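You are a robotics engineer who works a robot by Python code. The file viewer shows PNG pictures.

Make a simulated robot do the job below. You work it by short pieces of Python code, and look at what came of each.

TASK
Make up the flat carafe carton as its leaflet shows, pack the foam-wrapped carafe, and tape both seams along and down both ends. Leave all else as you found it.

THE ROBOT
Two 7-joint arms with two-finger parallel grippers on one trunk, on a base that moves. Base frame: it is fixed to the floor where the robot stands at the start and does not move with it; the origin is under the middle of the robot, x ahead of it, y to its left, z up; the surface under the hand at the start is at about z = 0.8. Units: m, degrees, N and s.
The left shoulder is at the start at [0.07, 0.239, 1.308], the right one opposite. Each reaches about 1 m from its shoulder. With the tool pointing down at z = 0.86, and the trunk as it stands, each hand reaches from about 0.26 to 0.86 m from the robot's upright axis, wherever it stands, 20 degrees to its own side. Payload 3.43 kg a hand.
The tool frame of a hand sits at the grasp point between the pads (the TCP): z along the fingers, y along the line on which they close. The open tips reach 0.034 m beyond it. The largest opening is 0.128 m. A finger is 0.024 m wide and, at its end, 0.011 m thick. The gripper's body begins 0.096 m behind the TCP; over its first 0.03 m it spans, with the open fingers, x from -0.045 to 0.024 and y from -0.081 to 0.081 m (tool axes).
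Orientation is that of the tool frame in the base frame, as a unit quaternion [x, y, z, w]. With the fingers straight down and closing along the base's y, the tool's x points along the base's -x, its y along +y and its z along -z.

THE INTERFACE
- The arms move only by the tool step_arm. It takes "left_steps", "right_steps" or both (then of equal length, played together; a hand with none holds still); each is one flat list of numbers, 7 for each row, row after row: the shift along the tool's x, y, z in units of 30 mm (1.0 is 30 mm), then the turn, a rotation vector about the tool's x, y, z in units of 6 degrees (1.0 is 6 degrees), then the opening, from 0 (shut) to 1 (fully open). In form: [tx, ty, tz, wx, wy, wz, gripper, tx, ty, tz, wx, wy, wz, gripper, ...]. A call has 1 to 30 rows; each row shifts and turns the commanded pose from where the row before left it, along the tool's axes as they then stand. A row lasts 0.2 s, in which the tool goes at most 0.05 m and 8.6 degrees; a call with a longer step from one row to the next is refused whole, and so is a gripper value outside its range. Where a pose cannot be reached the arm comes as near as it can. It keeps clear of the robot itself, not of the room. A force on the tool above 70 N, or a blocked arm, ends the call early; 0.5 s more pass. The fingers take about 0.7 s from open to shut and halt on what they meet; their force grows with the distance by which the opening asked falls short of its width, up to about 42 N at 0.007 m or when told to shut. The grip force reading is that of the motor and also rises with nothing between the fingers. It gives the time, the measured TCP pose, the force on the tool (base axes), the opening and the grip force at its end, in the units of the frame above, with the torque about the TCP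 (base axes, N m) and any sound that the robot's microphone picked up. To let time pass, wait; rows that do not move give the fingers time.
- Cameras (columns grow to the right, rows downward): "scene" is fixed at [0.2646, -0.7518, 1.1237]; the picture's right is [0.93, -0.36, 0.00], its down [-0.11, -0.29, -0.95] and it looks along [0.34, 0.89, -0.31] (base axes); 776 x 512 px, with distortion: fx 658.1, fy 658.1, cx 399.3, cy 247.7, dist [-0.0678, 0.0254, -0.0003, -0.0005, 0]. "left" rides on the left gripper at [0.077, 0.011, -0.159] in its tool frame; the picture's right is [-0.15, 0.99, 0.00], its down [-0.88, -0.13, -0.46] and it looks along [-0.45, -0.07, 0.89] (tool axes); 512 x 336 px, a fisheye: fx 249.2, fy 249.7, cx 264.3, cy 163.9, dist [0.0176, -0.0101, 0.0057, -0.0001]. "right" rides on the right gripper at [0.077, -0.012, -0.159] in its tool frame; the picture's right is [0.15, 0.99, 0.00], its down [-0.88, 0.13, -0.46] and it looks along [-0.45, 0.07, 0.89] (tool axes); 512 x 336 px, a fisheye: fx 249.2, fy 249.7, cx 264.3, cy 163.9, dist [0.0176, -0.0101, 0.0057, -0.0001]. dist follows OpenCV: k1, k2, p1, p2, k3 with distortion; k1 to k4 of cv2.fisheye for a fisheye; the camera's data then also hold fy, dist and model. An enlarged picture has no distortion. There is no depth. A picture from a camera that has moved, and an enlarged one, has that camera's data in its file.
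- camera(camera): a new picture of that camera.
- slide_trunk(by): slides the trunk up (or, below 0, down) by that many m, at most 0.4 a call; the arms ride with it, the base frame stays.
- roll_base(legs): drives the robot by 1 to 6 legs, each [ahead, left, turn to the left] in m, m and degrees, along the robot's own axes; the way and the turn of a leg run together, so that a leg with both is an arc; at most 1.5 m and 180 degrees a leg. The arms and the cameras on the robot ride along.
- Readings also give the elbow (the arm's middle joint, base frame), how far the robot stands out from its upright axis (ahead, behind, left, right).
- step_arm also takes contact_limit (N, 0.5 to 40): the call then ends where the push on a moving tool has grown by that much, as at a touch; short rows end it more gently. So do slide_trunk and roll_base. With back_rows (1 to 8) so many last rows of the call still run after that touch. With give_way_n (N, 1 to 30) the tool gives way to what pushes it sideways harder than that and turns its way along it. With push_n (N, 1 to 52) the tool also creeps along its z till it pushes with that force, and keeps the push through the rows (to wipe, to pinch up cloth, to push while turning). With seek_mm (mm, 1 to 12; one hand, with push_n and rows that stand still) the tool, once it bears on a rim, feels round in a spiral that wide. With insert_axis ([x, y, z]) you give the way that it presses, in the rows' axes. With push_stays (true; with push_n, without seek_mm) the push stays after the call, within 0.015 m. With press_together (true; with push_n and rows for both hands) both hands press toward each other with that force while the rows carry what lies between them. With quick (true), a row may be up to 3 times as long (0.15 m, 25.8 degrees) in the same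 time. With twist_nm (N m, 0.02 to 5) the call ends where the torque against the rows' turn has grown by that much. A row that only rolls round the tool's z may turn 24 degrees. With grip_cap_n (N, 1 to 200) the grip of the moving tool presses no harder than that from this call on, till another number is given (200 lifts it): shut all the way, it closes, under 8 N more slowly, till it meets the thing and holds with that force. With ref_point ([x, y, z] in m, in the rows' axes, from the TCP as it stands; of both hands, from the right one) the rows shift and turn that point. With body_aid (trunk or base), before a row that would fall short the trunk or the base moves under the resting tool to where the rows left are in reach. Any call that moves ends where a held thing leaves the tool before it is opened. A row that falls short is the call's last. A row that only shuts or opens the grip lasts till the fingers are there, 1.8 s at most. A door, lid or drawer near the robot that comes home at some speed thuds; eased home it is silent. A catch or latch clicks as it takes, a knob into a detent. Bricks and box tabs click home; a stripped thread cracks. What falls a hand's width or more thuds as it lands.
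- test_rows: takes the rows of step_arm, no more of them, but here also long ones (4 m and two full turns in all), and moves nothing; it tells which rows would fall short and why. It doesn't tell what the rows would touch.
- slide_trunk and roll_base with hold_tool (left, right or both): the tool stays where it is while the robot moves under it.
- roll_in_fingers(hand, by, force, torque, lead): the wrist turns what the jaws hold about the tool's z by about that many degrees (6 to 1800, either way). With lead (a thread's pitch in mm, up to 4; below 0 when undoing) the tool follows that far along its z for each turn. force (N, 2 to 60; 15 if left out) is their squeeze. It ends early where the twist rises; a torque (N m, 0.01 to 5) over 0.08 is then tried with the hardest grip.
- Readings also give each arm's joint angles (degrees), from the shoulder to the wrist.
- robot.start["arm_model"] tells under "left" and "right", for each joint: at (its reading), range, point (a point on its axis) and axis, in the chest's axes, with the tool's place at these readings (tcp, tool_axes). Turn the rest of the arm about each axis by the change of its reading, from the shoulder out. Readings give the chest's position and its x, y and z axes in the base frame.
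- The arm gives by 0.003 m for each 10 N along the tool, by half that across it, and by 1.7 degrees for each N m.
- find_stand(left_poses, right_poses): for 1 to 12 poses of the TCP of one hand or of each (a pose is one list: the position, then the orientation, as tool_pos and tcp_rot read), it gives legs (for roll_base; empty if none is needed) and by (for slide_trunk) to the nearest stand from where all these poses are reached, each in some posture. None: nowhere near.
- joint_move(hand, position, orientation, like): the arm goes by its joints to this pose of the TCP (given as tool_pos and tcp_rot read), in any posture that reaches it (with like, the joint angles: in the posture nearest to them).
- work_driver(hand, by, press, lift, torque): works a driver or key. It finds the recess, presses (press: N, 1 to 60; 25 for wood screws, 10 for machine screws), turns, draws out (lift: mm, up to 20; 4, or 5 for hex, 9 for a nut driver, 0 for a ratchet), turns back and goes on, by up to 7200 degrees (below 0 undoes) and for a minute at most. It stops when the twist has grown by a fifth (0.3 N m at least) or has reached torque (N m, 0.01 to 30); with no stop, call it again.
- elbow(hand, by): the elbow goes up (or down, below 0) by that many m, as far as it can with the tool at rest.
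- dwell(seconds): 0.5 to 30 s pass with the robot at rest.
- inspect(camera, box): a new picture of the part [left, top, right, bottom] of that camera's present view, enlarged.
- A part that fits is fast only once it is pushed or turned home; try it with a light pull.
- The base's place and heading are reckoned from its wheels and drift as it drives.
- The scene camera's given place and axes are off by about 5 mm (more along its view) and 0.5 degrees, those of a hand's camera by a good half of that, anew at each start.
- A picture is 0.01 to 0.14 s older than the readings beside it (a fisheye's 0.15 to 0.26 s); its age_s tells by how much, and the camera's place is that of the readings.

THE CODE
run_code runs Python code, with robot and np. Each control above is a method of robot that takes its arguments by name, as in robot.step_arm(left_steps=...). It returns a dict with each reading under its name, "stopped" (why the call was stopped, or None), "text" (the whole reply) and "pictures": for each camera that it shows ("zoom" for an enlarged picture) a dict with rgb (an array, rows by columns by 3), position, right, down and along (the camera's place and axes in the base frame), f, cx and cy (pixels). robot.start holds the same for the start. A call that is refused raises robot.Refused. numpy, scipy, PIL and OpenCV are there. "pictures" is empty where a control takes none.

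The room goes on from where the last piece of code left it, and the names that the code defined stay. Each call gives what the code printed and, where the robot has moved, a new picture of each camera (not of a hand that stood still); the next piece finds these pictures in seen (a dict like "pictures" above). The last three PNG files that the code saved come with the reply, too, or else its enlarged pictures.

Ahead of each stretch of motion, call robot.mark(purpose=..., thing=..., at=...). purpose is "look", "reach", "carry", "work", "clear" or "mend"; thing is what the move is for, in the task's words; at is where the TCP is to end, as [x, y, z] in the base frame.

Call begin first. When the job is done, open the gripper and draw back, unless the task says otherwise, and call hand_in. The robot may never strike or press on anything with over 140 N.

Request:
begin()

```text
The code runs in /workdir/runs/start0.
time_s: 0.0
left_tool_pos: [0.4157, 0.316, 0.9994]
left_tcp_rot: [0.0, 1.0, 0.0, -0.001]
left_force: [0.3, -0.5, -0.3]
left_wrist_torque: [-0.02, -0.04, 0.01]
left_grip_width: 0.1279
left_gripper_force: 0.1
left_joint angles: [119.8, -23.5, 142.8, 136.3, 98.5, 43.6, 76.6]
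left_elbow: [0.4299, 0.0884, 1.4856]
right_tool_pos: [0.7035, -0.2027, 1.0038]
right_tcp_rot: [0.0, 1.0, -0.001, 0.0]
right_force: [-0.6, 0.9, -0.5]
right_wrist_torque: [0.01, -0.02, -0.01]
right_grip_width: 0.128
right_gripper_force: 0.0
right_joint angles: [74.7, 29.8, -73.3, 79.3, -104.8, 96.0, -133.2]
right_elbow: [0.4446, -0.4243, 1.2144]
trunk travel left (down, up): [-0.788, 0.152]
robot x, y, heading: [-0.0018, 0.0014, -0.1]
stands out: [0.759, 0.299, 0.397, 0.51]
chest position: [0.0068, -0.0005, 1.3087]
chest axes: [[1.0, 0.0, -0.0045], [0.0, 1.0, 0.0007], [0.0045, -0.0007, 1.0]]
at 0 s; pictures: scene, right, left
```

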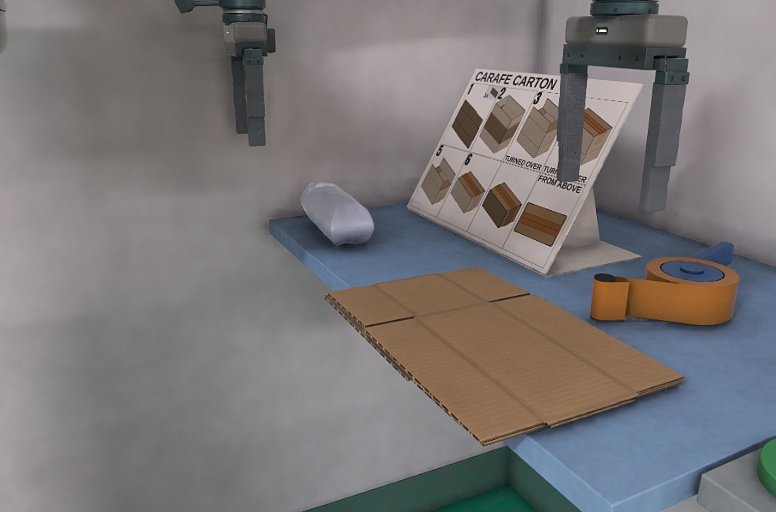

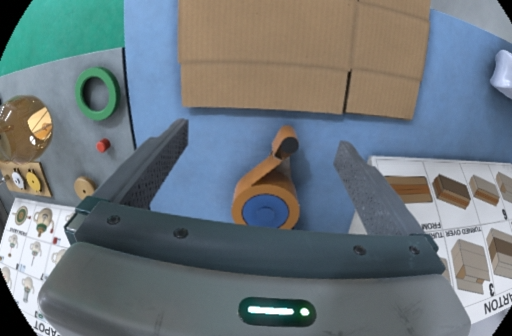

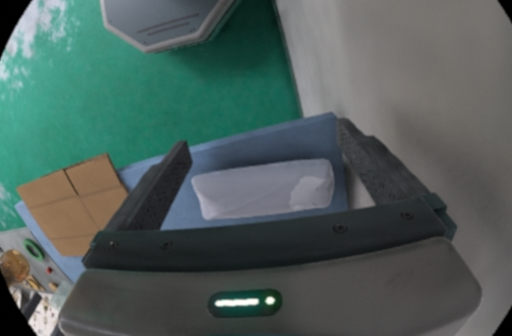

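```python
from PIL import Image
import cv2
print(robot.start.keys())
print(robot.start['text'])
for k,v in robot.start['pictures'].items():
    print(k,{a:b for a,b in v.items() if a!='rgb'})
def save(p,name):
    Image.fromarray(np.asarray(p['rgb']).astype(np.uint8)).save(name)
r=robot.inspect(camera='scene',box=[400,55,650,285]); print(r['text']); print({a:b for a,b in r['pictures']['zoom'].items() if a!='rgb'}, r['pictures']['zoom']['rgb'].shape)
save(r['pictures']['zoom'],'a.png')
r=robot.inspect(camera='scene',box=[570,220,760,345]); save(r['pictures']['zoom'],'b.png')
r=robot.inspect(camera='scene',box=[310,250,700,460]); save(r['pictures']['zoom'],'c.png')
print(robot.start['arm_model'])
```

```text
dict_keys(['stopped', 'text', 'time_s', 'left_tool_pos', 'left_tcp_rot', 'left_force', 'left_wrist_torque', 'left_grip_width', 'left_gripper_force', 'left_joint angles', 'left_elbow', 'right_tool_pos', 'right_tcp_rot', 'right_force', 'right_wrist_torque', 'right_grip_width', 'right_gripper_force', 'right_joint angles', 'right_elbow', 'trunk travel left (down, up)', 'robot x, y, heading', 'stands out', 'chest position', 'chest axes', 'pictures', 'arm_model'])
time_s: 0.0
left_tool_pos: [0.4157, 0.316, 0.9994]
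left_tcp_rot: [0.0, 1.0, 0.0, -0.001]
left_force: [0.3, -0.5, -0.3]
left_wrist_torque: [-0.02, -0.04, 0.01]
left_grip_width: 0.1279
left_gripper_force: 0.1
left_joint angles: [119.8, -23.5, 142.8, 136.3, 98.5, 43.6, 76.6]
left_elbow: [0.4299, 0.0884, 1.4856]
right_tool_pos: [0.7035, -0.2027, 1.0038]
right_tcp_rot: [0.0, 1.0, -0.001, 0.0]
right_force: [-0.6, 0.9, -0.5]
right_wrist_torque: [0.01, -0.02, -0.01]
right_grip_width: 0.128
right_gripper_force: 0.0
right_joint angles: [74.7, 29.8, -73.3, 79.3, -104.8, 96.0, -133.2]
right_elbow: [0.4446, -0.4243, 1.2144]
trunk travel left (down, up): [-0.788, 0.152]
robot x, y, heading: [-0.0018, 0.0014, -0.1]
stands out: [0.759, 0.299, 0.397, 0.51]
chest position: [0.0068, -0.0005, 1.3087]
chest axes: [[1.0, 0.0, -0.0045], [0.0, 1.0, 0.0007], [0.0045, -0.0007, 1.0]]
scene {'position': array([ 0.2646, -0.7518,  1.1237]), 'right': array([ 0.9322, -0.3619,  0.    ]), 'down': array([-0.1118, -0.2879, -0.9511]), 'along': array([ 0.3442,  0.8867, -0.3088]), 'f': 658.1, 'cx': 399.3, 'cy': 247.7, 'fy': 658.1, 'dist': array([-0.0678,  0.0254, -0.0003, -0.0005,  0.    ]), 'model': 'radial', 'age_s': 0.046}
right {'position': array([ 0.6268, -0.2136,  1.1621]), 'right': array([-1.456e-01,  9.894e-01, -4.000e-04]), 'down': array([0.8807, 0.1298, 0.4554]), 'along': array([ 0.4506,  0.0659, -0.8902]), 'f': 249.2, 'cx': 264.3, 'cy': 163.9, 'fy': 249.7, 'dist': array([ 0.0176, -0.0101,  0.0057, -0.0001]), 'model': 'fisheye', 'age_s': 0.247}
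left {'position': array([0.3389, 0.3273, 1.1599]), 'right': array([0.1468, 0.9892, 0.0014]), 'down': array([ 0.8808, -0.1314,  0.4549]), 'along': array([ 0.4501, -0.0656, -0.8906]), 'f': 249.2, 'cx': 264.3, 'cy': 163.9, 'fy': 249.7, 'dist': array([ 0.0176, -0.0101,  0.0057, -0.0001]), 'model': 'fisheye', 'age_s': 0.229}
2.20 times; it has an f, cx and cy of its own
{'position': array([ 0.2646, -0.7518,  1.1237]), 'right': array([ 0.9322, -0.3619,  0.    ]), 'down': array([-0.1118, -0.2879, -0.9511]), 'along': array([ 0.3442,  0.8867, -0.3088]), 'f': 1447.4, 'cx': 107.2, 'cy': 430.1, 'age_s': 0.046} (513, 776, 3)
{'left': {'at': [119.81, -23.53, 142.84, 136.32, 98.51, 43.61, 76.61], 'range': [[-66.0, 170.0], [-23.0, 147.0], [-147.0, 147.0], [2.0, 144.0], [-164.0, 164.0], [-115.0, 115.0], [-172.0, 172.0]], 'point': [[0.0642, 0.1643, 0.0005], [0.0642, 0.2404, 0.0005], [0.1661, 0.1892, 0.0596], [0.4239, 0.0876, 0.1788], [0.4396, 0.1639, 0.0976], [0.4044, 0.3174, -0.0685], [0.4048, 0.3174, -0.1235]], 'axis': [[0.0, -1.0, 0.0007], [-0.5011, 0.0006, 0.8654], [-0.7935, 0.3988, -0.4597], [-0.0273, 0.7313, 0.6816], [0.1539, -0.6706, 0.7257], [-0.9728, -0.2315, -0.0076], [-0.008, 0.0006, 1.0]], 'slides': [False, False, False, False, False, False, False], 'tcp': [0.4063, 0.3173, -0.3045], 'tool_axes': [[-1.0, 0.0001, -0.008], [0.0001, 1.0, -0.0006], [0.008, -0.0006, -1.0]]}, 'right': {'at': [74.75, 29.78, -73.34, 79.33, -104.85, 96.0, -133.17], 'range': [[-66.0, 170.0], [-23.0, 147.0], [-147.0, 147.0], [2.0, 144.0], [-164.0, 164.0], [-115.0, 115.0], [-172.0, 172.0]], 'point': [[0.0642, -0.1623, 0.0008], [0.0642, -0.2385, 0.0008], [0.1719, -0.3023, -0.028], [0.4407, -0.4242, -0.0902], [0.5376, -0.367, -0.0866], [0.6932, -0.201, -0.0616], [0.6936, -0.2011, -0.1166]], 'axis': [[0.0, -1.0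, 0.0007], [-0.2588, -0.0007, -0.9659], [0.8384, -0.4969, -0.2242], [0.1103, -0.2482, 0.9624], [0.6798, 0.7252, 0.1091], [-0.7291, 0.6844, -0.0062], [0.0077, -0.0009, -1.0]], 'slides': [False, False, False, False, False, False, False], 'tcp': [0.695, -0.2012, -0.2976], 'tool_axes': [[-1.0, 0.0003, -0.0077], [0.0003, 1.0, -0.0009], [0.0077, -0.0009, -1.0]]}}
at 0 s; pictures: a.png, b.png, c.png
```

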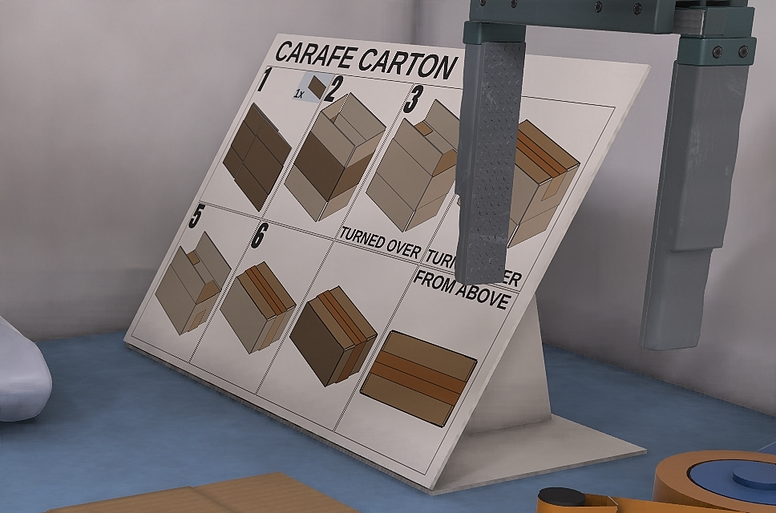

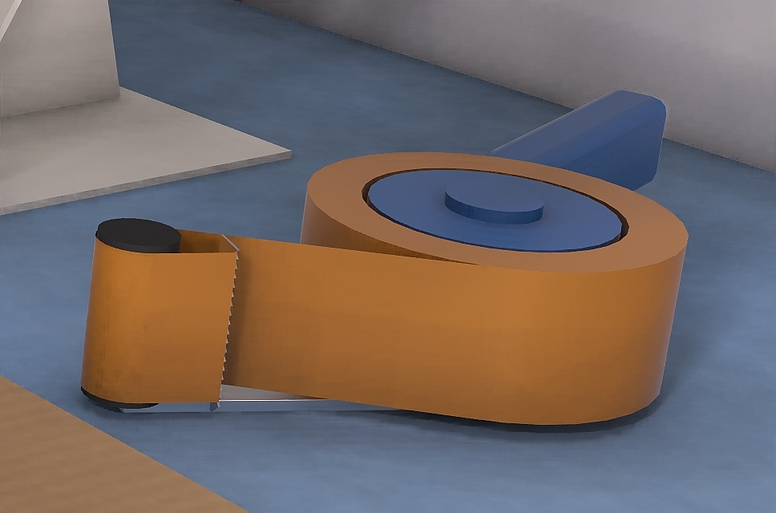

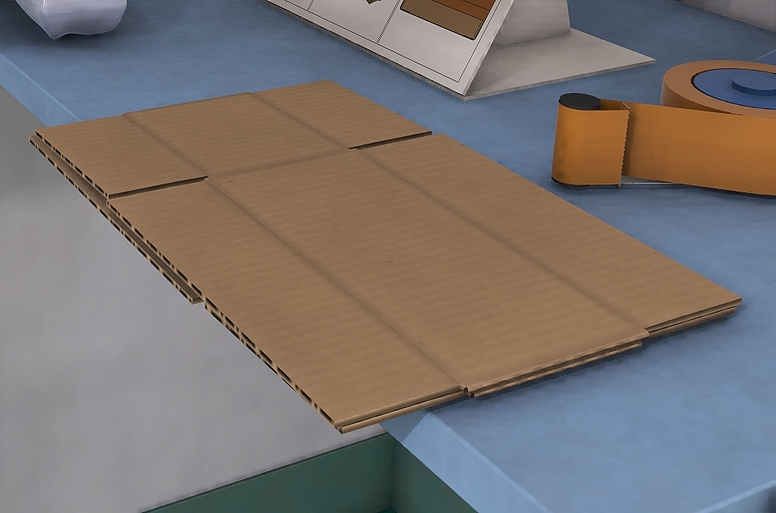

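```python
r=robot.inspect(camera='scene',box=[440,75,570,175]); save(r['pictures']['zoom'],'a.png')
r=robot.inspect(camera='scene',box=[410,135,570,255]); save(r['pictures']['zoom'],'b.png')
r=robot.inspect(camera='right',box=[200,105,340,240]); save(r['pictures']['zoom'],'c.png')
```

```text
at 0 s; pictures: a.png, b.png, c.png
```

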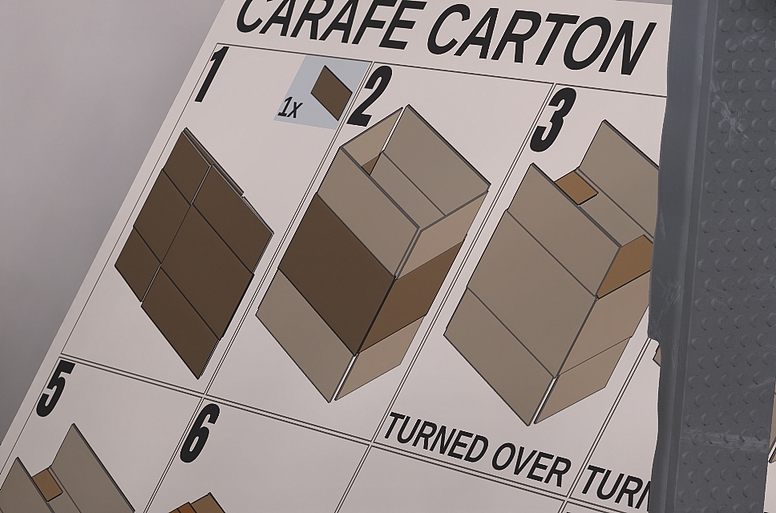

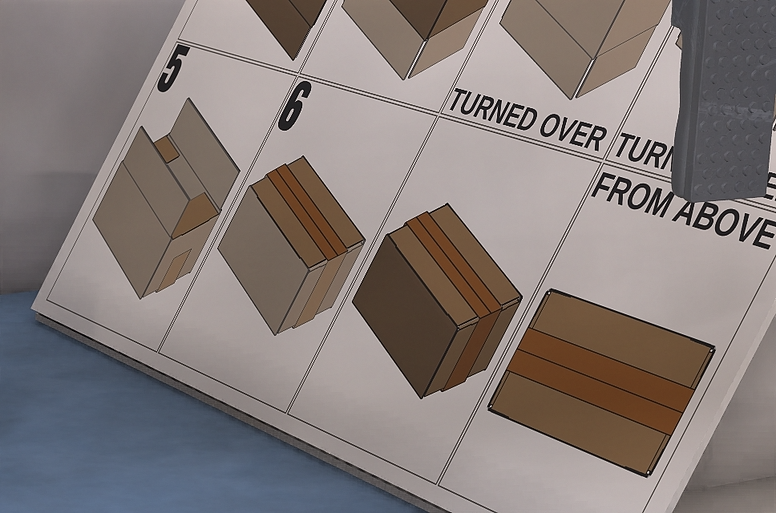

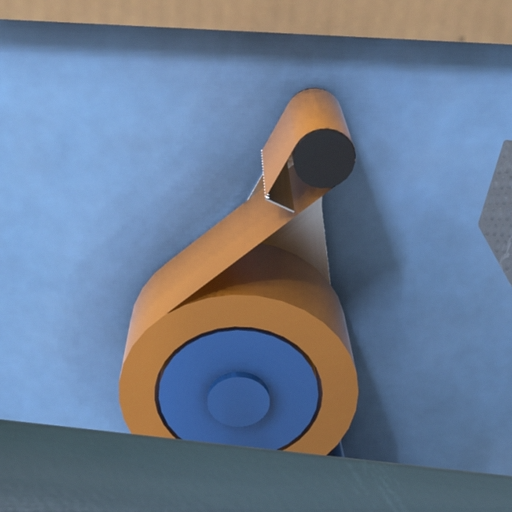

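```python
r=robot.inspect(camera='right',box=[150,0,460,140]); save(r['pictures']['zoom'],'a.png')
r=robot.inspect(camera='left',box=[170,105,370,240]); save(r['pictures']['zoom'],'b.png')
r=robot.inspect(camera='left',box=[0,130,170,290]); save(r['pictures']['zoom'],'c.png')
```

```text
at 0 s; pictures: a.png, b.png, c.png
```

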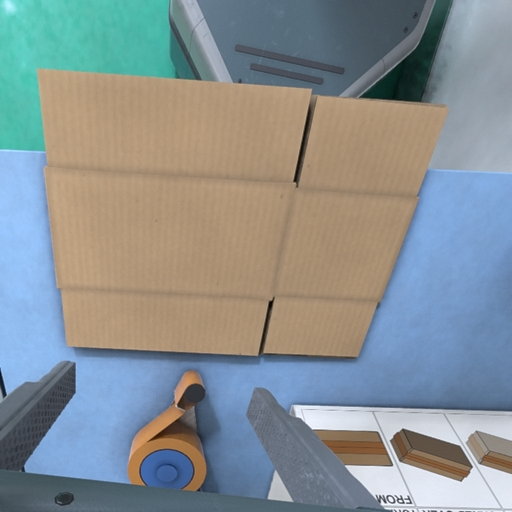

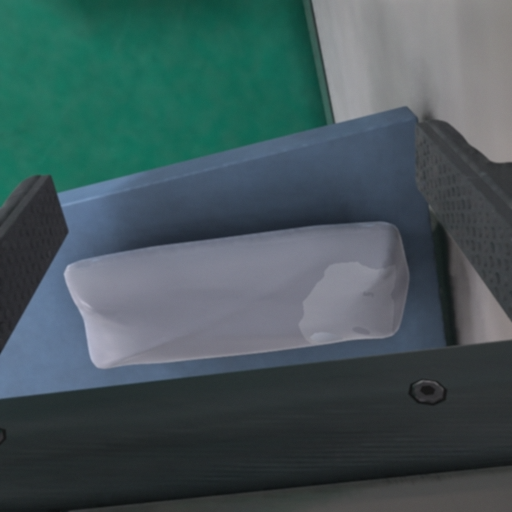

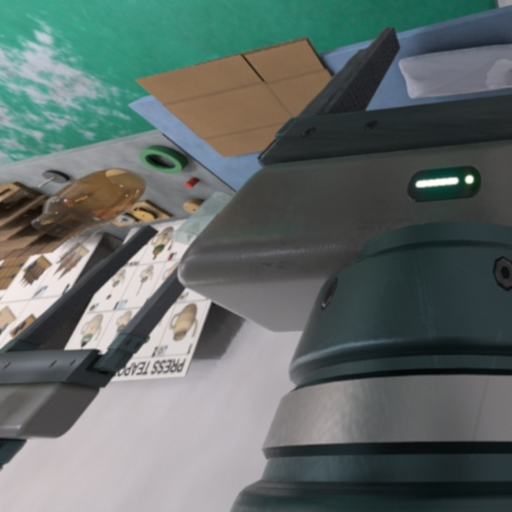

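```python
from scipy.spatial.transform import Rotation as Rot, Slerp
np.set_printoptions(precision=4,suppress=True,linewidth=150)
def Kmat(p): return np.array([[p['f'],0,p['cx']],[0,p.get('fy',p['f']),p['cy']],[0,0,1.]])
def camR(p): return np.array([p['right'],p['down'],p['along']],float).T
def ray(p,u,v):
    m=p.get('model'); pt=np.array([[[u,v]]],float)
    if m=='fisheye': n=cv2.fisheye.undistortPoints(pt,Kmat(p),np.array(p['dist'],float))[0,0]
    elif m=='radial': n=cv2.undistortPoints(pt,Kmat(p),np.array(p['dist'],float))[0,0]
    else: n=np.array([(u-p['cx'])/p['f'],(v-p['cy'])/p.get('fy',p['f'])])
    d=camR(p)@np.array([n[0],n[1],1.]); return np.array(p['position'],float),d/np.linalg.norm(d)
def onz(p,u,v,z):
    o,d=ray(p,u,v); return o+d*(z-o[2])/d[2]
def onplane(p,u,v,p0,n):
    o,d=ray(p,u,v); n=np.array(n,float); return o+d*((np.array(p0)-o)@n)/(d@n)
def proj(p,X):
    X=np.atleast_2d(np.array(X,float)); c=(X-np.array(p['position']))@camR(p)
    m=p.get('model')
    if m=='fisheye':
        r=np.hypot(c[:,0],c[:,1]); th=np.arctan2(r,c[:,2]); k=p['dist']
        td=th*(1+k[0]*th**2+k[1]*th**4+k[2]*th**6+k[3]*th**8); x=c[:,0]/np.maximum(r,1e-9)*td; y=c[:,1]/np.maximum(r,1e-9)*td
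    else:
        x=c[:,0]/c[:,2]; y=c[:,1]/c[:,2]
        if m=='radial':
            k1,k2,p1,p2,k3=p['dist']; r2=x*x+y*y; f=1+k1*r2+k2*r2**2+k3*r2**3
            x,y=x*f+2*p1*x*y+p2*(r2+2*x*x), y*f+p1*(r2+2*y*y)+2*p2*x*y
    return np.stack([x*p['f']+p['cx'],y*p.get('fy',p['f'])+p['cy']],1)
def tri(*obs):
    A=np.zeros((3,3));b=np.zeros(3);rs=[]
    for p,u,v in obs:
        o,d=ray(p,u,v);M=np.eye(3)-np.outer(d,d);A+=M;b+=M@o;rs.append((o,M))
    X=np.linalg.solve(A,b); return X,[float(np.linalg.norm(M@(X-o))) for o,M in rs]
def ortho(p,z,x0,x1,y0,y1,res=0.001,grid=0.05):
    xs=np.arange(x1,x0,-res); ys=np.arange(y1,y0,-res)
    X,Y=np.meshgrid(xs,ys,indexing='ij'); P=np.stack([X.ravel(),Y.ravel(),np.full(X.size,z)],1)
    uv=proj(p,P).reshape(len(xs),len(ys),2).astype(np.float32)
    im=cv2.remap(np.ascontiguousarray(p['rgb']).astype(np.uint8),uv[...,0],uv[...,1],cv2.INTER_CUBIC)
    if grid:
        for x in np.arange(np.ceil(x0/grid)*grid,x1,grid):
            r=int(round((x1-x)/res)); cv2.putText(im,'%.2f'%x,(0,r),0,0.35,(255,255,0),1)
            for y in np.arange(np.ceil(y0/grid)*grid,y1,grid):
                c=int(round((y1-y)/res)); cv2.drawMarker(im,(c,r),(255,255,0),cv2.MARKER_CROSS,5,1)
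        for y in np.arange(np.ceil(y0/grid)*grid,y1,grid):
            c=int(round((y1-y)/res)); cv2.putText(im,'%.2f'%y,(c-14,10),0,0.35,(255,255,0),1)
    return im
def zoom(cam,box,name=None):
    p=robot.inspect(camera=cam,box=[int(b) for b in box])['pictures']['zoom']
    if name: save(p,name)
    return p
S0=robot.start['pictures']
zs=zoom('scene',[310,250,700,460]); zr=zoom('right',[150,0,460,140])
for n,a,b in [('near right',(335,424),(38,69)),('far right',(741,299),(68,346)),('far left',(329,80),(358,356)),('near left',(36,129),(447,105)),('slot near',(207,178),(296,185)),('slot far',(351,148),(272,299)),('body R near',(468,388),(44,166)),('body R far',(648,335),(58,288))]:
    print(n,tri((zs,*a),(zr,*b)))
zs2=zoom('scene',[570,220,760,345]); zr2=zoom('right',[200,105,340,240])
print('roller top',tri((zs2,138,232),(zr2,324,157)))
print('hub top',tri((zs2,493,197),(zr2,238,402)))
Image.fromarray(ortho(S0['scene'],0.8,0.3,1.05,-0.5,0.55)).save('a.png')
Image.fromarray(ortho(S0['right'],0.8,0.3,1.05,-0.65,0.4)).save('b.png')
Image.fromarray(ortho(S0['left'],0.8,0.2,0.8,-0.4,0.6)).save('c.png')
```

```text
near right (array([ 0.4916, -0.3459,  0.8075]), [0.001562783724022959, 0.0015627837240229615])
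far right (array([ 0.7308, -0.3231,  0.8049]), [0.0011816702214819759, 0.0011816702214822])
far left (array([0.691 , 0.0424, 0.805 ]), [0.0030758312533682337, 0.0030758312533685143])
near left (array([0.4623, 0.0154, 0.8096]), [0.0018704208549668512, 0.0018704208549668309])
slot near (array([ 0.5365, -0.098 ,  0.8094]), [0.002024431868756019, 0.0020244318687558977])
slot far (array([ 0.6402, -0.0876,  0.8084]), [0.001281856247350879, 0.001281856247351068])
body R near (array([ 0.5573, -0.3439,  0.8079]), [0.0018239529580415107, 0.0018239529580414862])
body R far (array([ 0.6646, -0.3338,  0.8049]), [0.000990436901690796, 0.000990436901691007])
roller top (array([ 0.7527, -0.161 ,  0.8508]), [0.0022910420789903777, 0.0022910420789903226])
hub top (array([ 0.8762, -0.1758,  0.8505]), [0.0012684923712913685, 0.0012684923712913572])
at 0 s; pictures: a.png, b.png, c.png
```

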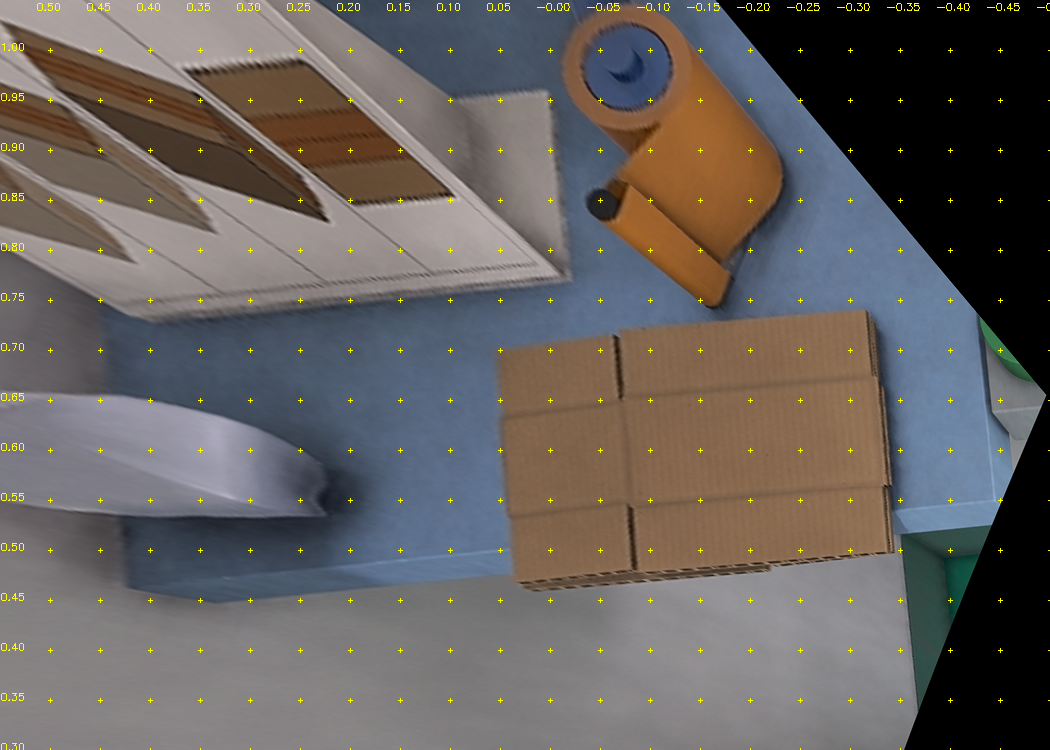

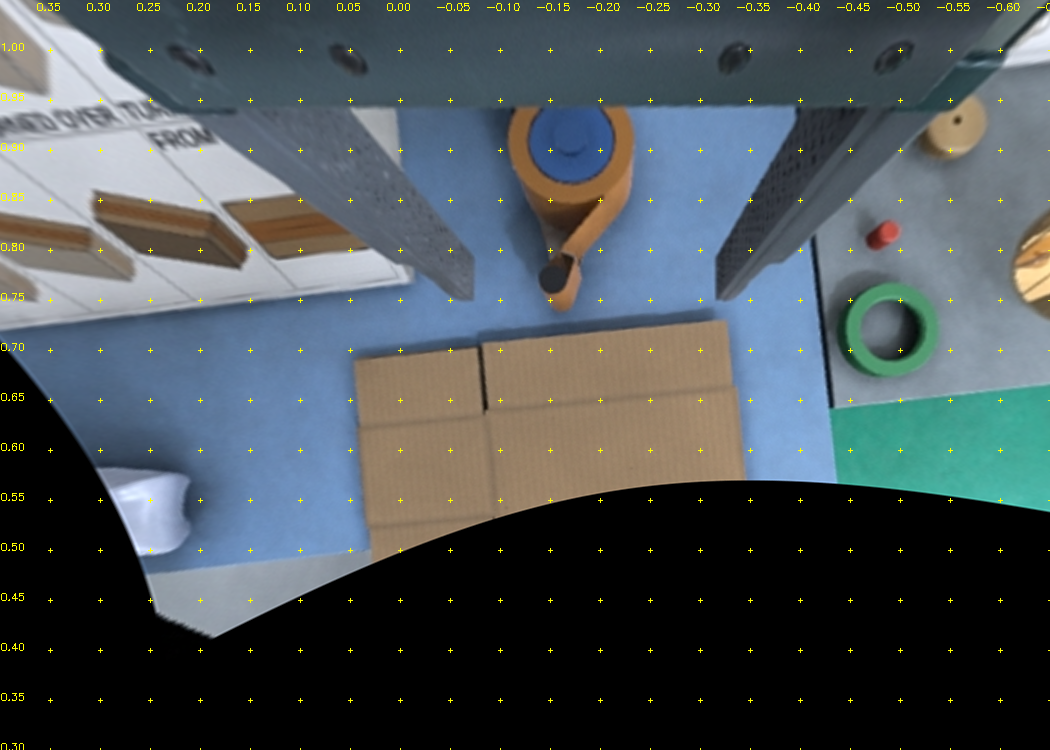

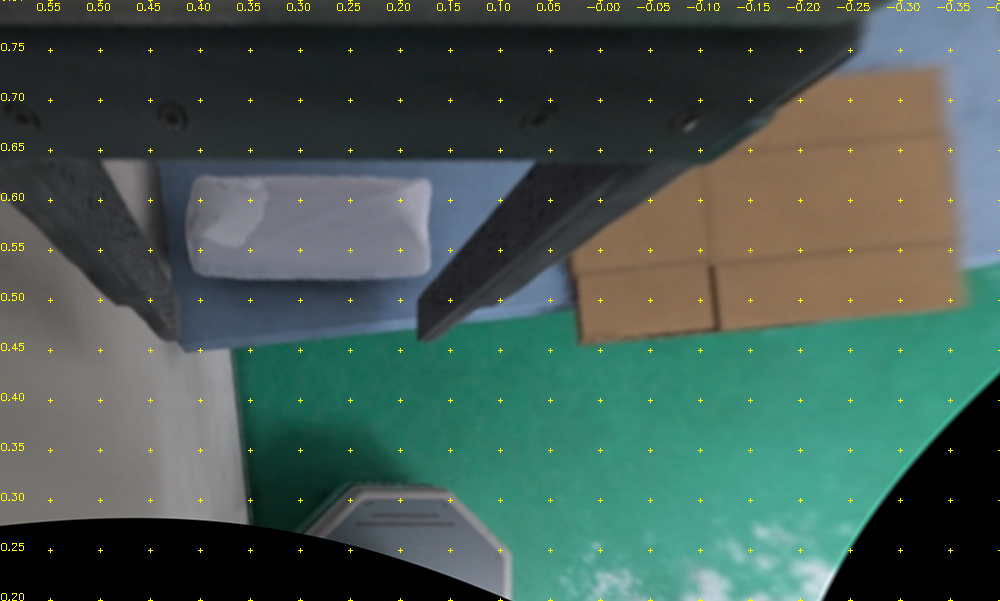

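```python
za=zoom('scene',[315,280,445,400],'a.png'); zb=zoom('scene',[440,385,580,460],'b.png'); zc=zoom('scene',[640,225,776,315],'c.png')
```

```text
at 0 s; pictures: a.png, b.png, c.png
```

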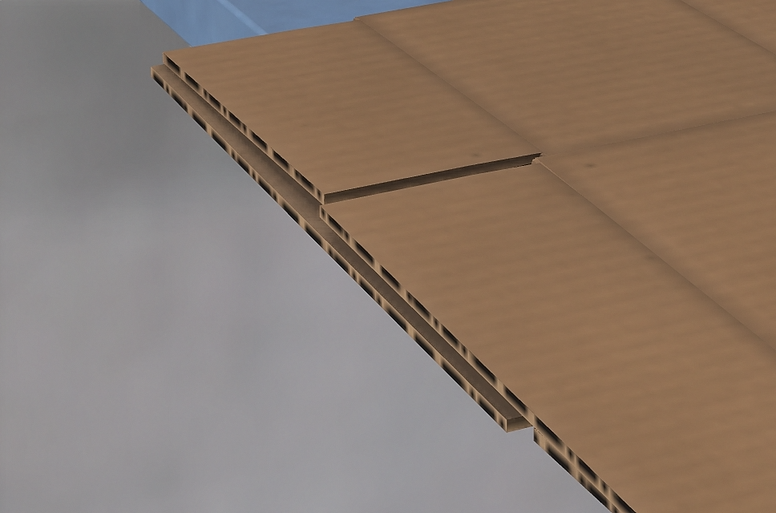

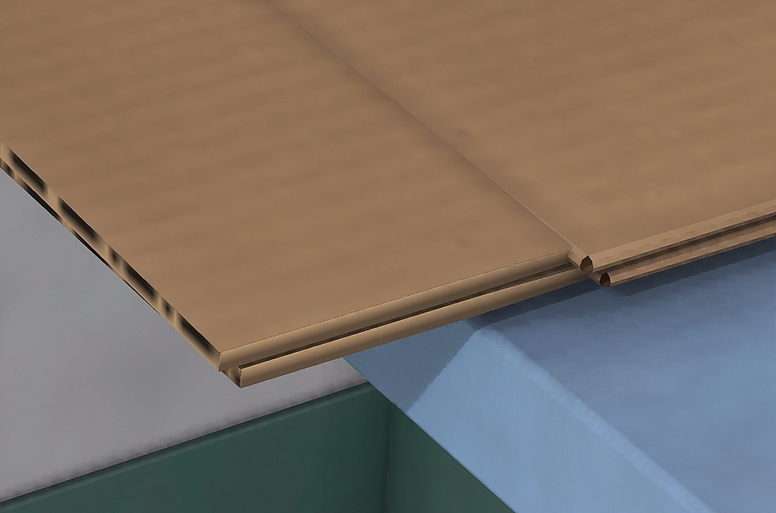

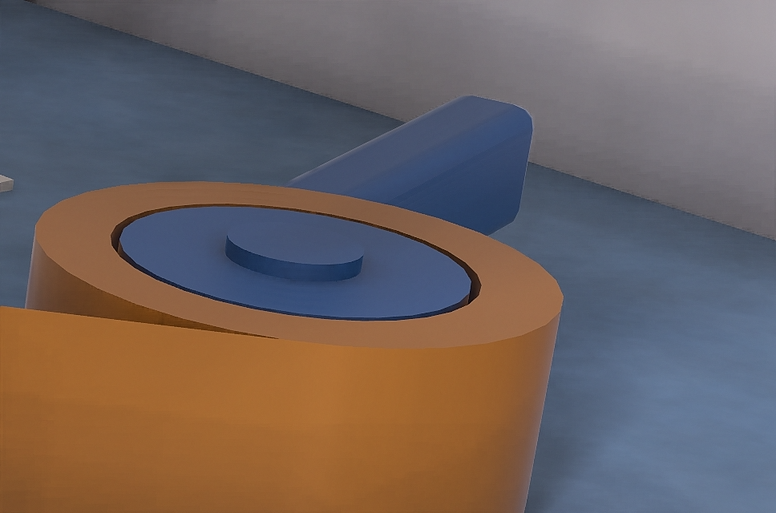

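```python
zd=zoom('scene',[575,260,675,335],'a.png'); ze=zoom('right',[255,115,315,175],'b.png'); zf=zoom('scene',[260,165,420,275],'c.png')
```

```text
at 0 s; pictures: a.png, b.png, c.png
```

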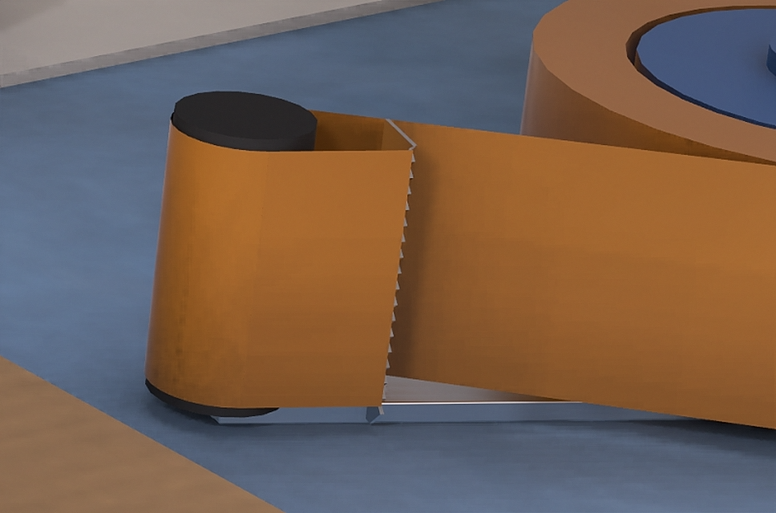

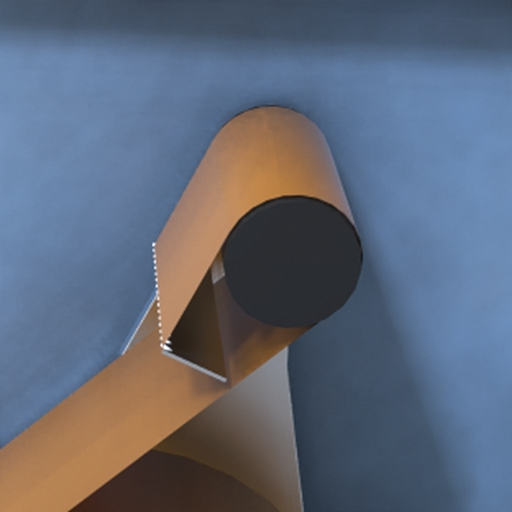

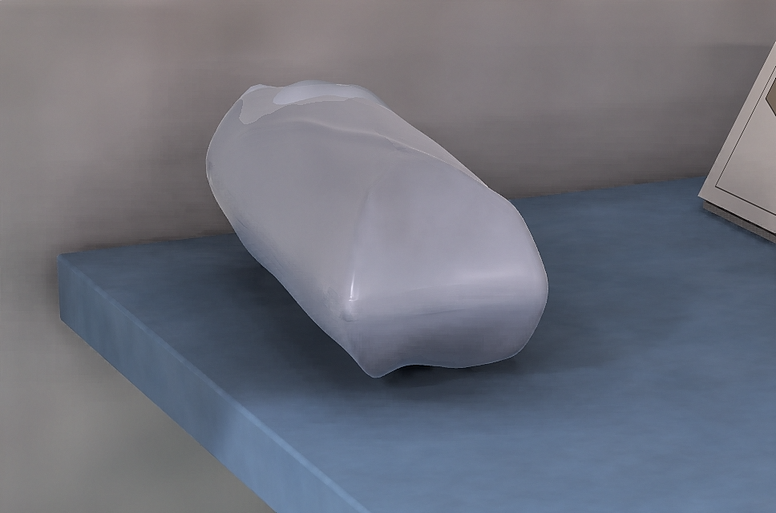

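```python
# table edge
e1=onz(zb,479,327,0.8); e2=onz(zf,60,255,0.8); print('table corners',e1,e2, np.degrees(np.arctan2(e1[0]-e2[0],e2[1]-e1[1])))
e3=onz(zr,0,150,0.8); e4=onz(zr,511,172,0.8); print(e3,e4,np.degrees(np.arctan2(e3[0]-e4[0],e4[1]-e3[1])))
print('back wall',onz(zc,40,2,0.8),onz(zc,775,240,0.8))
print('left wall',onz(zf,230,232,0.8),onz(zf,700,178,0.8))
for z in (0.835,0.845):
    print('handle',z,onz(zc,290,184,z),onz(zc,462,97,z),onz(zc,515,104,z),onz(zc,532,122,z-0.005))
z1=zoom('right',[165,0,285,120],'a.png'); z2=zoom('right',[320,0,445,125],'b.png')
for n,a,b in [('near right',(335,424),(38,69)),('far right',(741,299),(68,346)),('far left',(329,80),(358,356)),('near left',(36,129),(447,105)),('slot near',(207,178),(296,185)),('slot far',(351,148),(272,299)),('body R near',(468,388),(44,166)),('body R far',(648,335),(58,288)),('body L near',(123,113),(419,197)),('body L far',(250,92),(380,302))]:
    print(n,onz(zs,*a,0.807),onz(zr,*b,0.807))
print('bottom slot',onz(za,507,420,0.803),onz(za,535,428,0.803),'top slot',onz(za,325,195,0.807),onz(za,320,205,0.807))
```

```text
table corners [ 0.5394 -0.3443  0.8   ] [0.4635 0.4197 0.8   ] 5.6715407289711814
[ 0.5482 -0.3875  0.8   ] [0.4912 0.1149 0.8   ] 6.47360702392315
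back wall [1.0933 0.1436 0.8   ] [ 1.1144 -0.1127  0.8   ]
left wall [0.5342 0.4295 0.8   ] [0.7451 0.4438 0.8   ]
handle 0.835 [ 0.9463 -0.1079  0.835 ] [ 1.0443 -0.0685  0.835 ] [ 1.0524 -0.0783  0.835 ] [ 1.0573 -0.0803  0.83  ]
handle 0.845 [ 0.9227 -0.1302  0.845 ] [ 1.0173 -0.0921  0.845 ] [ 1.0251 -0.1016  0.845 ] [ 1.0303 -0.1032  0.84  ]
near right [ 0.4931 -0.3464  0.807 ] [ 0.49   -0.3453  0.807 ]
far right [ 0.7292 -0.326   0.807 ] [ 0.7291 -0.3217  0.807 ]
far left [0.6897 0.0338 0.807 ] [0.6883 0.0431 0.807 ]
near left [0.4645 0.0182 0.807 ] [0.4593 0.0186 0.807 ]
slot near [ 0.5394 -0.0957  0.807 ] [ 0.5341 -0.0959  0.807 ]
slot far [ 0.6427 -0.0857  0.807 ] [ 0.6392 -0.0863  0.807 ]
body R near [ 0.5597 -0.3437  0.807 ] [ 0.5556 -0.3432  0.807 ]
body R far [ 0.6631 -0.3367  0.807 ] [ 0.6636 -0.3324  0.807 ]
body L near [0.5276 0.0251 0.807 ] [0.5252 0.0304 0.807 ]
body L far [0.6254 0.0316 0.807 ] [0.624  0.0396 0.807 ]
bottom slot [ 0.4796 -0.2212  0.803 ] [ 0.4842 -0.2269  0.803 ] top slot [ 0.4766 -0.0977  0.807 ] [ 0.4734 -0.1032  0.807 ]
at 0 s; pictures: a.png, b.png
```

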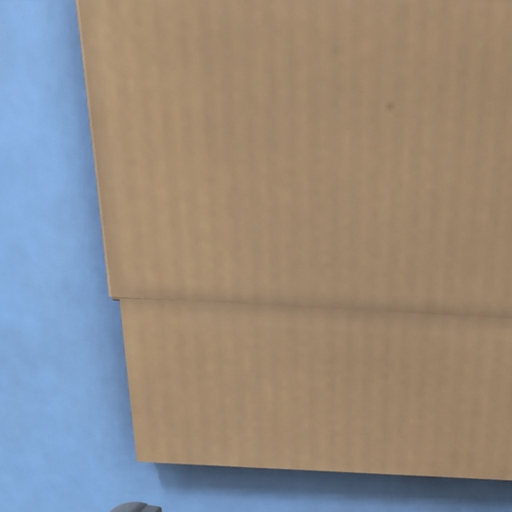

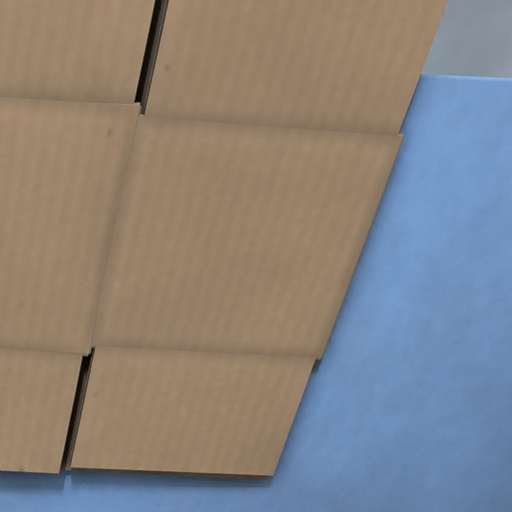

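```python
print('roller',tri((zd,246,115),(ze,292,261)))
print('blade tip top',tri((zd,415,147),(ze,163,351)))
print('blade root top',tri((zd,387,120),(ze,227,381)))
print('blade tip bot',tri((zd,383,405),(ze,154,243)))
z=0.851
Rr=onz(ze,292,261,z+0.002); print('roller c',Rr,'r',np.linalg.norm(onz(ze,223,261,z+.002)-onz(ze,362,261,z+.002))/2)
Bt=onz(ze,163,351,z); Br=onz(ze,227,381,z); print(Bt-Rr,Br-Rr)
pts=np.array([onz(zr2,*q,z-0.002) for q in [(119,385),(357,385),(240,294),(170,313),(320,320),(130,428),(347,430)]])[:,:2]
A=np.c_[2*pts,np.ones(len(pts))]; s=np.linalg.lstsq(A,(pts**2).sum(1),rcond=None)[0]; print('roll c',s[:2]-Rr[:2],np.sqrt(s[2]+s[0]**2+s[1]**2))
Image.fromarray(ortho(zr2,0.85,0.71,0.95,-0.28,-0.06,res=0.0003,grid=0.02)).save('a.png')
zoom('scene',[540,0,710,220],'b.png'); zoom('scene',[160,0,300,155],'c.png')
```

```text
roller (array([ 0.7532, -0.1611,  0.8507]), [0.002339447680654802, 0.0023394476806548755])
blade tip top (array([ 0.7745, -0.1803,  0.8485]), [0.0019073788961392034, 0.0019073788961393705])
blade root top (array([ 0.7789, -0.1677,  0.8485]), [0.0019507024524130635, 0.0019507024524131025])
blade tip bot (array([ 0.7732, -0.1809,  0.8004]), [0.002102278758887861, 0.0021022787588876705])
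roller c [ 0.7502 -0.1603  0.853 ] r 0.012165014009861962
[ 0.0214 -0.0193 -0.002 ] [ 0.0257 -0.0068 -0.002 ]
roll c [ 0.1224 -0.015 ] 0.054123692685454625
at 0 s; pictures: a.png, b.png, c.png
```

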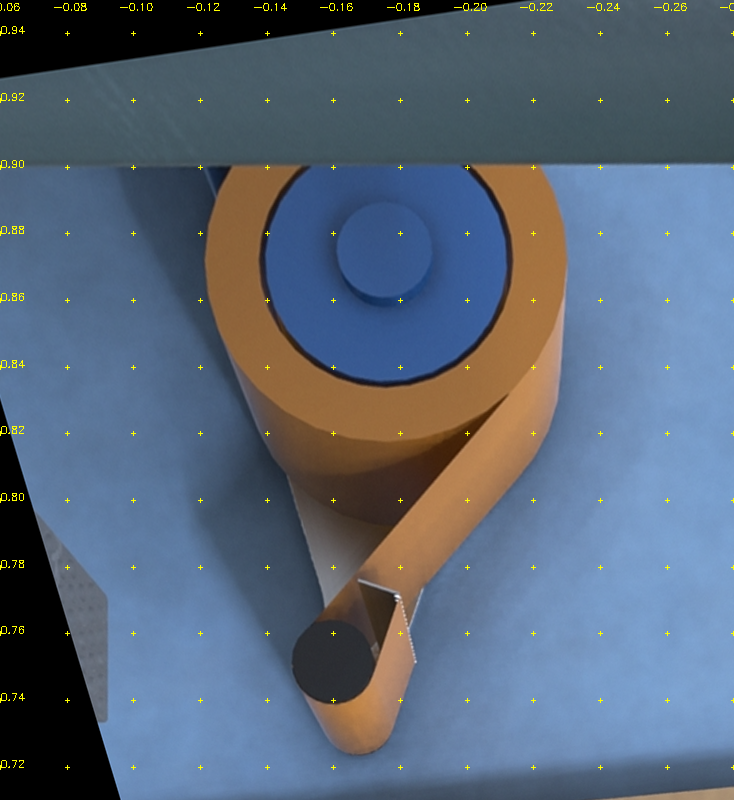

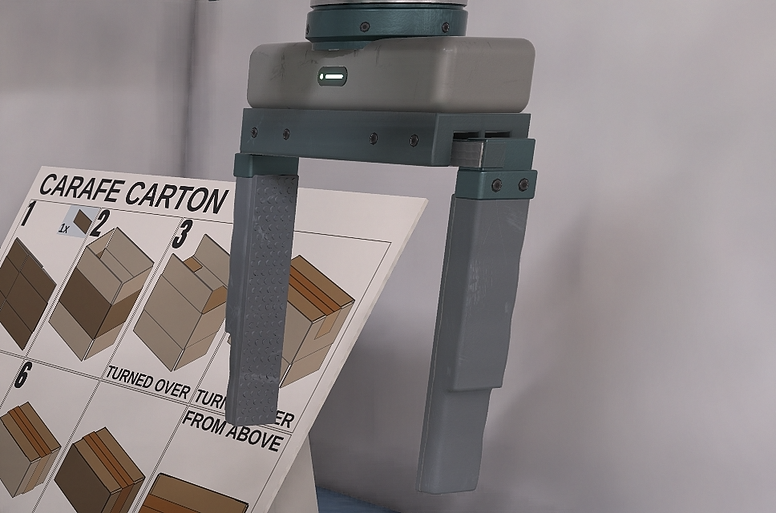

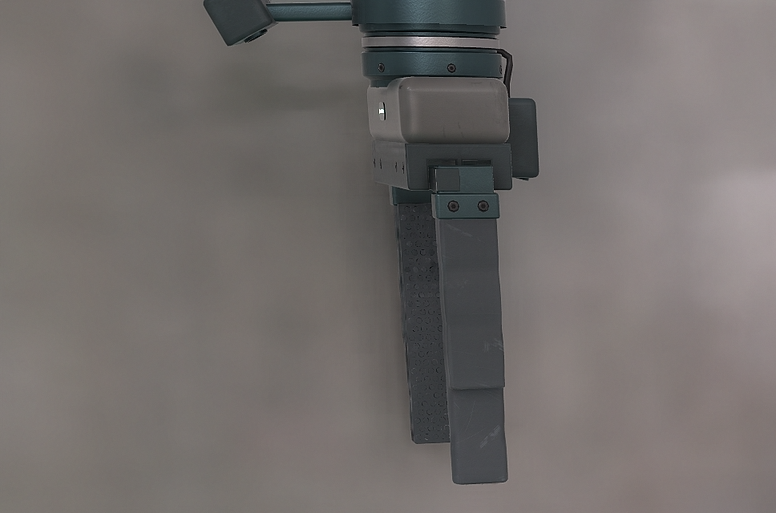

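```python
from scipy.optimize import least_squares
YAW=5.5
RW=Rot.from_euler('z',YAW,degrees=True); RWm=RW.as_matrix()
def W2B(p): return np.array(p,float)@RWm.T
def B2W(p): return np.array(p,float)@RWm
def unit(a): a=np.array(a,float); return a/np.linalg.norm(a)
def ori(z,x):
    z=unit(z); x=np.array(x,float); x=unit(x-z*(x@z)); return Rot.from_matrix(np.array([x,np.cross(z,x),z]).T)
def rot(ax,deg): return Rot.from_rotvec(unit(ax)*np.radians(deg))
U,V,Z=np.eye(3)
AM=robot.start['arm_model']
def fk(h,q):
    m=AM[h]; R=np.eye(3); t=np.zeros(3); pts=[]
    for i in range(7):
        a=np.array(m['axis'][i]); p=np.array(m['point'][i]); pts.append(R@p+t)
        Ri=cv2.Rodrigues(a/np.linalg.norm(a)*np.radians(q[i]-m['at'][i]))[0]
        t=R@(p-Ri@p)+t; R=R@Ri
    return R@np.array(m['tcp'])+t, R@np.array(m['tool_axes']).T, np.array(pts)
def ik(h,p,R,chest,q0,elb=None,w=0.002):
    # all in the work frame, robot heading = work frame
    m=AM[h]; lo,hi=np.array(m['range']).T; pc=np.array(p)-chest; Rm=R.as_matrix(); q0=np.clip(q0,lo+1,hi-1)
    def f(q):
        a,b,pts=fk(h,q); e=[(a-pc)*100,cv2.Rodrigues(b@Rm.T)[0].ravel()*30,(q-q0)*w]
        if elb is not None: e.append((pts[3]-elb)*1.0)
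        return np.concatenate(e)
    s=least_squares(f,q0,bounds=(lo,hi),max_nfev=60); a,b,pts=fk(h,s.x)
    return s.x,np.linalg.norm(s.fun[:6]),pts[3]+chest,pts[5]+chest
ST={'r':robot.start}; CMD={}; GR={'left':1.0,'right':1.0}
def meas(h):
    r=ST['r']; return B2W(r[h+'_tool_pos']),RW.inv()*Rot.from_quat(r[h+'_tcp_rot'])
def sync(*hs):
    for h in hs or ('left','right'): CMD[h]=meas(h)
def frc(h): return B2W(ST['r'][h+'_force'])
def trq(h): return B2W(ST['r'][h+'_wrist_torque'])
def rep(r=None,hs=('left','right'),j=True):
    if r is not None: ST['r']={**ST['r'],**r}
    r=ST['r']; print('t',r['time_s'],'stopped:',r['stopped'],[l for l in r['text'].split('\n') if not any(l.startswith(k) for k in ('left_','right_','time_s','trunk t','robot x','stands','chest'))])
    for h in hs:
        p,R=meas(h); M=R.as_matrix()
        print(' ',h,p,'z',M[:,2].round(3),'x',M[:,0].round(3),'F',frc(h).round(1),'T',trq(h).round(2),'w',r[h+'_grip_width'],r[h+'_gripper_force'],'err',((p-CMD[h][0])*1000).round(1),round(np.degrees((R*CMD[h][1].inv()).magnitude()),1))
        if j: print('     q',r[h+'_joint angles'],'elb',B2W(r[h+'_elbow']).round(3))
def rows_of(h,poses):
    p,R=CMD[h]; out=[]
    for (p1,R1,g) in poses:
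        out+=list(R.inv().apply(np.array(p1)-p)/0.03)+list(np.degrees((R.inv()*R1).as_rotvec())/6)+[float(np.clip(g,0,1))]; p,R=np.array(p1),R1
    return [float(x) for x in out]
def path(h,wps,v=0.16,w=36,n=None,ref=(0,0,0),rnd=0.12,start=None):
    # wps: (pos of ref point, rot, grip); smooth timing, rounded corners
    ref=np.array(ref,float); p,R,g=start if start is not None else (*CMD[h],GR[h]); P=[p+R.apply(ref)];Rs=[R];G=[g]
    for a,b,c in wps:
        P.append(P[-1] if a is None else np.array(a,float)); Rs.append(Rs[-1] if b is None else b); G.append(G[-1] if c is None else c)
    P=np.array(P); T=[0]
    for i in range(1,len(P)):
        an=np.degrees((Rs[i]*Rs[i-1].inv()).magnitude())
        T.append(T[-1]+max((np.linalg.norm(P[i]-P[i-1])+np.radians(an)*np.linalg.norm(ref))/v,an/w,abs(G[i]-G[i-1])*0.7,1e-3))
    T=np.array(T); N=400; s=np.linspace(0,T[-1],N)
    Q=Slerp(T,Rot.concatenate(Rs))(np.clip(s,0,T[-1])).as_quat()
    for i in range(1,N):
        if Q[i]@Q[i-1]<0: Q[i]*=-1
    X=np.c_[np.stack([np.interp(s,T,P[:,k]) for k in range(3)],1),Q,np.interp(s,T,G)]
    k=int(min(N//4,rnd/T[-1]*N))
    if k>0 and len(P)>2:
        E=np.r_[2*X[0]-X[k:0:-1],X,2*X[-1]-X[-2:-k-2:-1]]; ker=np.ones(2*k+1)/(2*k+1)
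        X=np.stack([np.convolve(E[:,c],ker,'valid') for c in range(8)],1)
    if n is None: n=max(2,int(np.ceil(T[-1]/0.2))+2)
    sp=np.minimum(1,np.minimum(np.arange(n)+0.7,np.arange(n)[::-1]+0.7)/2.2); tt=np.cumsum(sp)/sp.sum()*T[-1]
    Y=np.stack([np.interp(tt,s,X[:,c]) for c in range(8)],1); out=[]
    for y in Y:
        Rr=Rot.from_quat(y[3:7]); out.append((y[:3]-Rr.apply(ref),Rr,y[7]))
    return out
def both(lw,rw,lref=(0,0,0),rref=(0,0,0),**k):
    n=max(len(path('left',lw,ref=lref,**k)),len(path('right',rw,ref=rref,**k)))
    return dict(left=path('left',lw,n=n,ref=lref,**k),right=path('right',rw,n=n,ref=rref,**k))
def test(left=None,right=None):
    a={}
    for h,ps in (('left',left),('right',right)):
        if ps:
            if len(ps)>30: ps=[ps[int(round(i))] for i in np.linspace(0,len(ps)-1,30)]
            a[h+'_steps']=rows_of(h,ps)
    t=robot.test_rows(**a)['text']; print('TEST',t); return t
def run(left=None,right=None,quiet=False,**kw):
    d={h:ps for h,ps in (('left',left),('right',right)) if ps}; n=len(next(iter(d.values())))
    for i in range(0,n,30):
        r=robot.step_arm(**{h+'_steps':rows_of(h,ps[i:i+30]) for h,ps in d.items()},**kw); ST['r']={**ST['r'],**r}
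        for h,ps in d.items():
            e=ps[i:i+30][-1]; CMD[h]=(np.array(e[0]),e[1]); GR[h]=e[2]
        if r['stopped']:
            if not quiet: rep(hs=tuple(d))
            sync(*d); return r
    if not quiet: rep(hs=tuple(d))
    return r
def hold(h,n=2,g=None): return [(CMD[h][0],CMD[h][1],GR[h] if g is None else g)]*n
def mark(purpose,thing,at): robot.mark(purpose=purpose,thing=thing,at=[float(x) for x in W2B(at)])
TIP=(0,0,0.034)
sync(); rep()
chest=np.array([0.007,-0.22,1.309])
qn=np.array([40,30,-40,90,-60,70,-90.])
for h,p,R in [('left',[0.575,0,0.84],ori(-Z,-V)),('right',[0.575,-0.416,0.84],ori(-Z,V))]:
    for t in range(8):
        rs=np.random.RandomState(t); lo,hi=np.array(AM[h]['range']).T
        q,e,el,wr=ik(h,p,R,chest,lo+(hi-lo)*(0.2+0.6*rs.rand(7)),elb=np.array([0.25,0.45 if h=='left' else -0.45,-0.2]),w=0.0001)
        if e<0.3: print(h,q.round(0),round(e,3),el.round(2))
print('teapot',B2W(onz(S0['right'],50,130,0.85)),B2W(onz(S0['right'],20,97,0.85)),'ring',B2W(onz(S0['right'],97,93,0.82)))
print('leaflet corner',B2W(tri((S0['scene'],545,274),(S0['right'],369,157))[0]))
```

```text
t 0.0 stopped: None []
  left [0.4441 0.2747 0.9994] z [-0.002  0.    -1.   ] x [-0.995  0.096  0.002] F [ 0.3 -0.5 -0.3] T [-0.02 -0.04  0.01] w 0.1279 0.1 err [0. 0. 0.] 0.0
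     q [119.8, -23.5, 142.8, 136.3, 98.5, 43.6, 76.6] elb [0.436 0.047 1.486]
  right [ 0.6808 -0.2692  1.0038] z [-0.    -0.002 -1.   ] x [-0.995  0.096 -0.   ] F [-0.5  1.  -0.5] T [ 0.01 -0.02 -0.01] w 0.128 0.0 err [0. 0. 0.] 0.0
     q [74.7, 29.8, -73.3, 79.3, -104.8, 96.0, -133.2] elb [ 0.402 -0.465  1.214]
left [  44.   35.  -59.   98. -125.   96.  -39.] 0.001 [0.34 0.24 1.06]
left [  45.   35.  -59.   98. -125.   95.  -39.] 0.001 [0.34 0.25 1.06]
left [  26.  -20.   21.   98.  -29. -115.   66.] 0.006 [ 0.28 -0.12  0.96]
left [  26.  -20.   21.   98.  151.  115. -114.] 0.006 [ 0.28 -0.12  0.96]
left [ 45.  35. -59.  98.  55. -96. 141.] 0.0 [0.34 0.24 1.06]
left [ 44.  35. -59.  98.  55. -96. 141.] 0.001 [0.34 0.24 1.06]
right [  46.   33.  -61.   98. -125.   96.  -37.] 0.001 [ 0.35 -0.67  1.06]
right [  46.   33.  -61.   98. -125.   95.  -37.] 0.003 [ 0.35 -0.67  1.06]
right [  25.  -21.   18.   98.  -29. -115.   69.] 0.006 [ 0.27 -0.31  0.96]
right [  25.  -21.   18.   98.  151.  115. -111.] 0.006 [ 0.27 -0.31  0.96]
right [ 46.  33. -61.  98.  55. -96. 143.] 0.001 [ 0.35 -0.67  1.06]
right [ 46.  33. -61.  98.  55. -96. 143.] 0.001 [ 0.35 -0.67  1.06]
teapot [ 0.716  -0.6375  0.85  ] [ 0.6507 -0.709   0.85  ] ring [ 0.6654 -0.5361  0.82  ]
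leaflet corner [ 0.7664 -0.0875  0.8017]
at 0 s; pictures: none, as the robot has not moved
```

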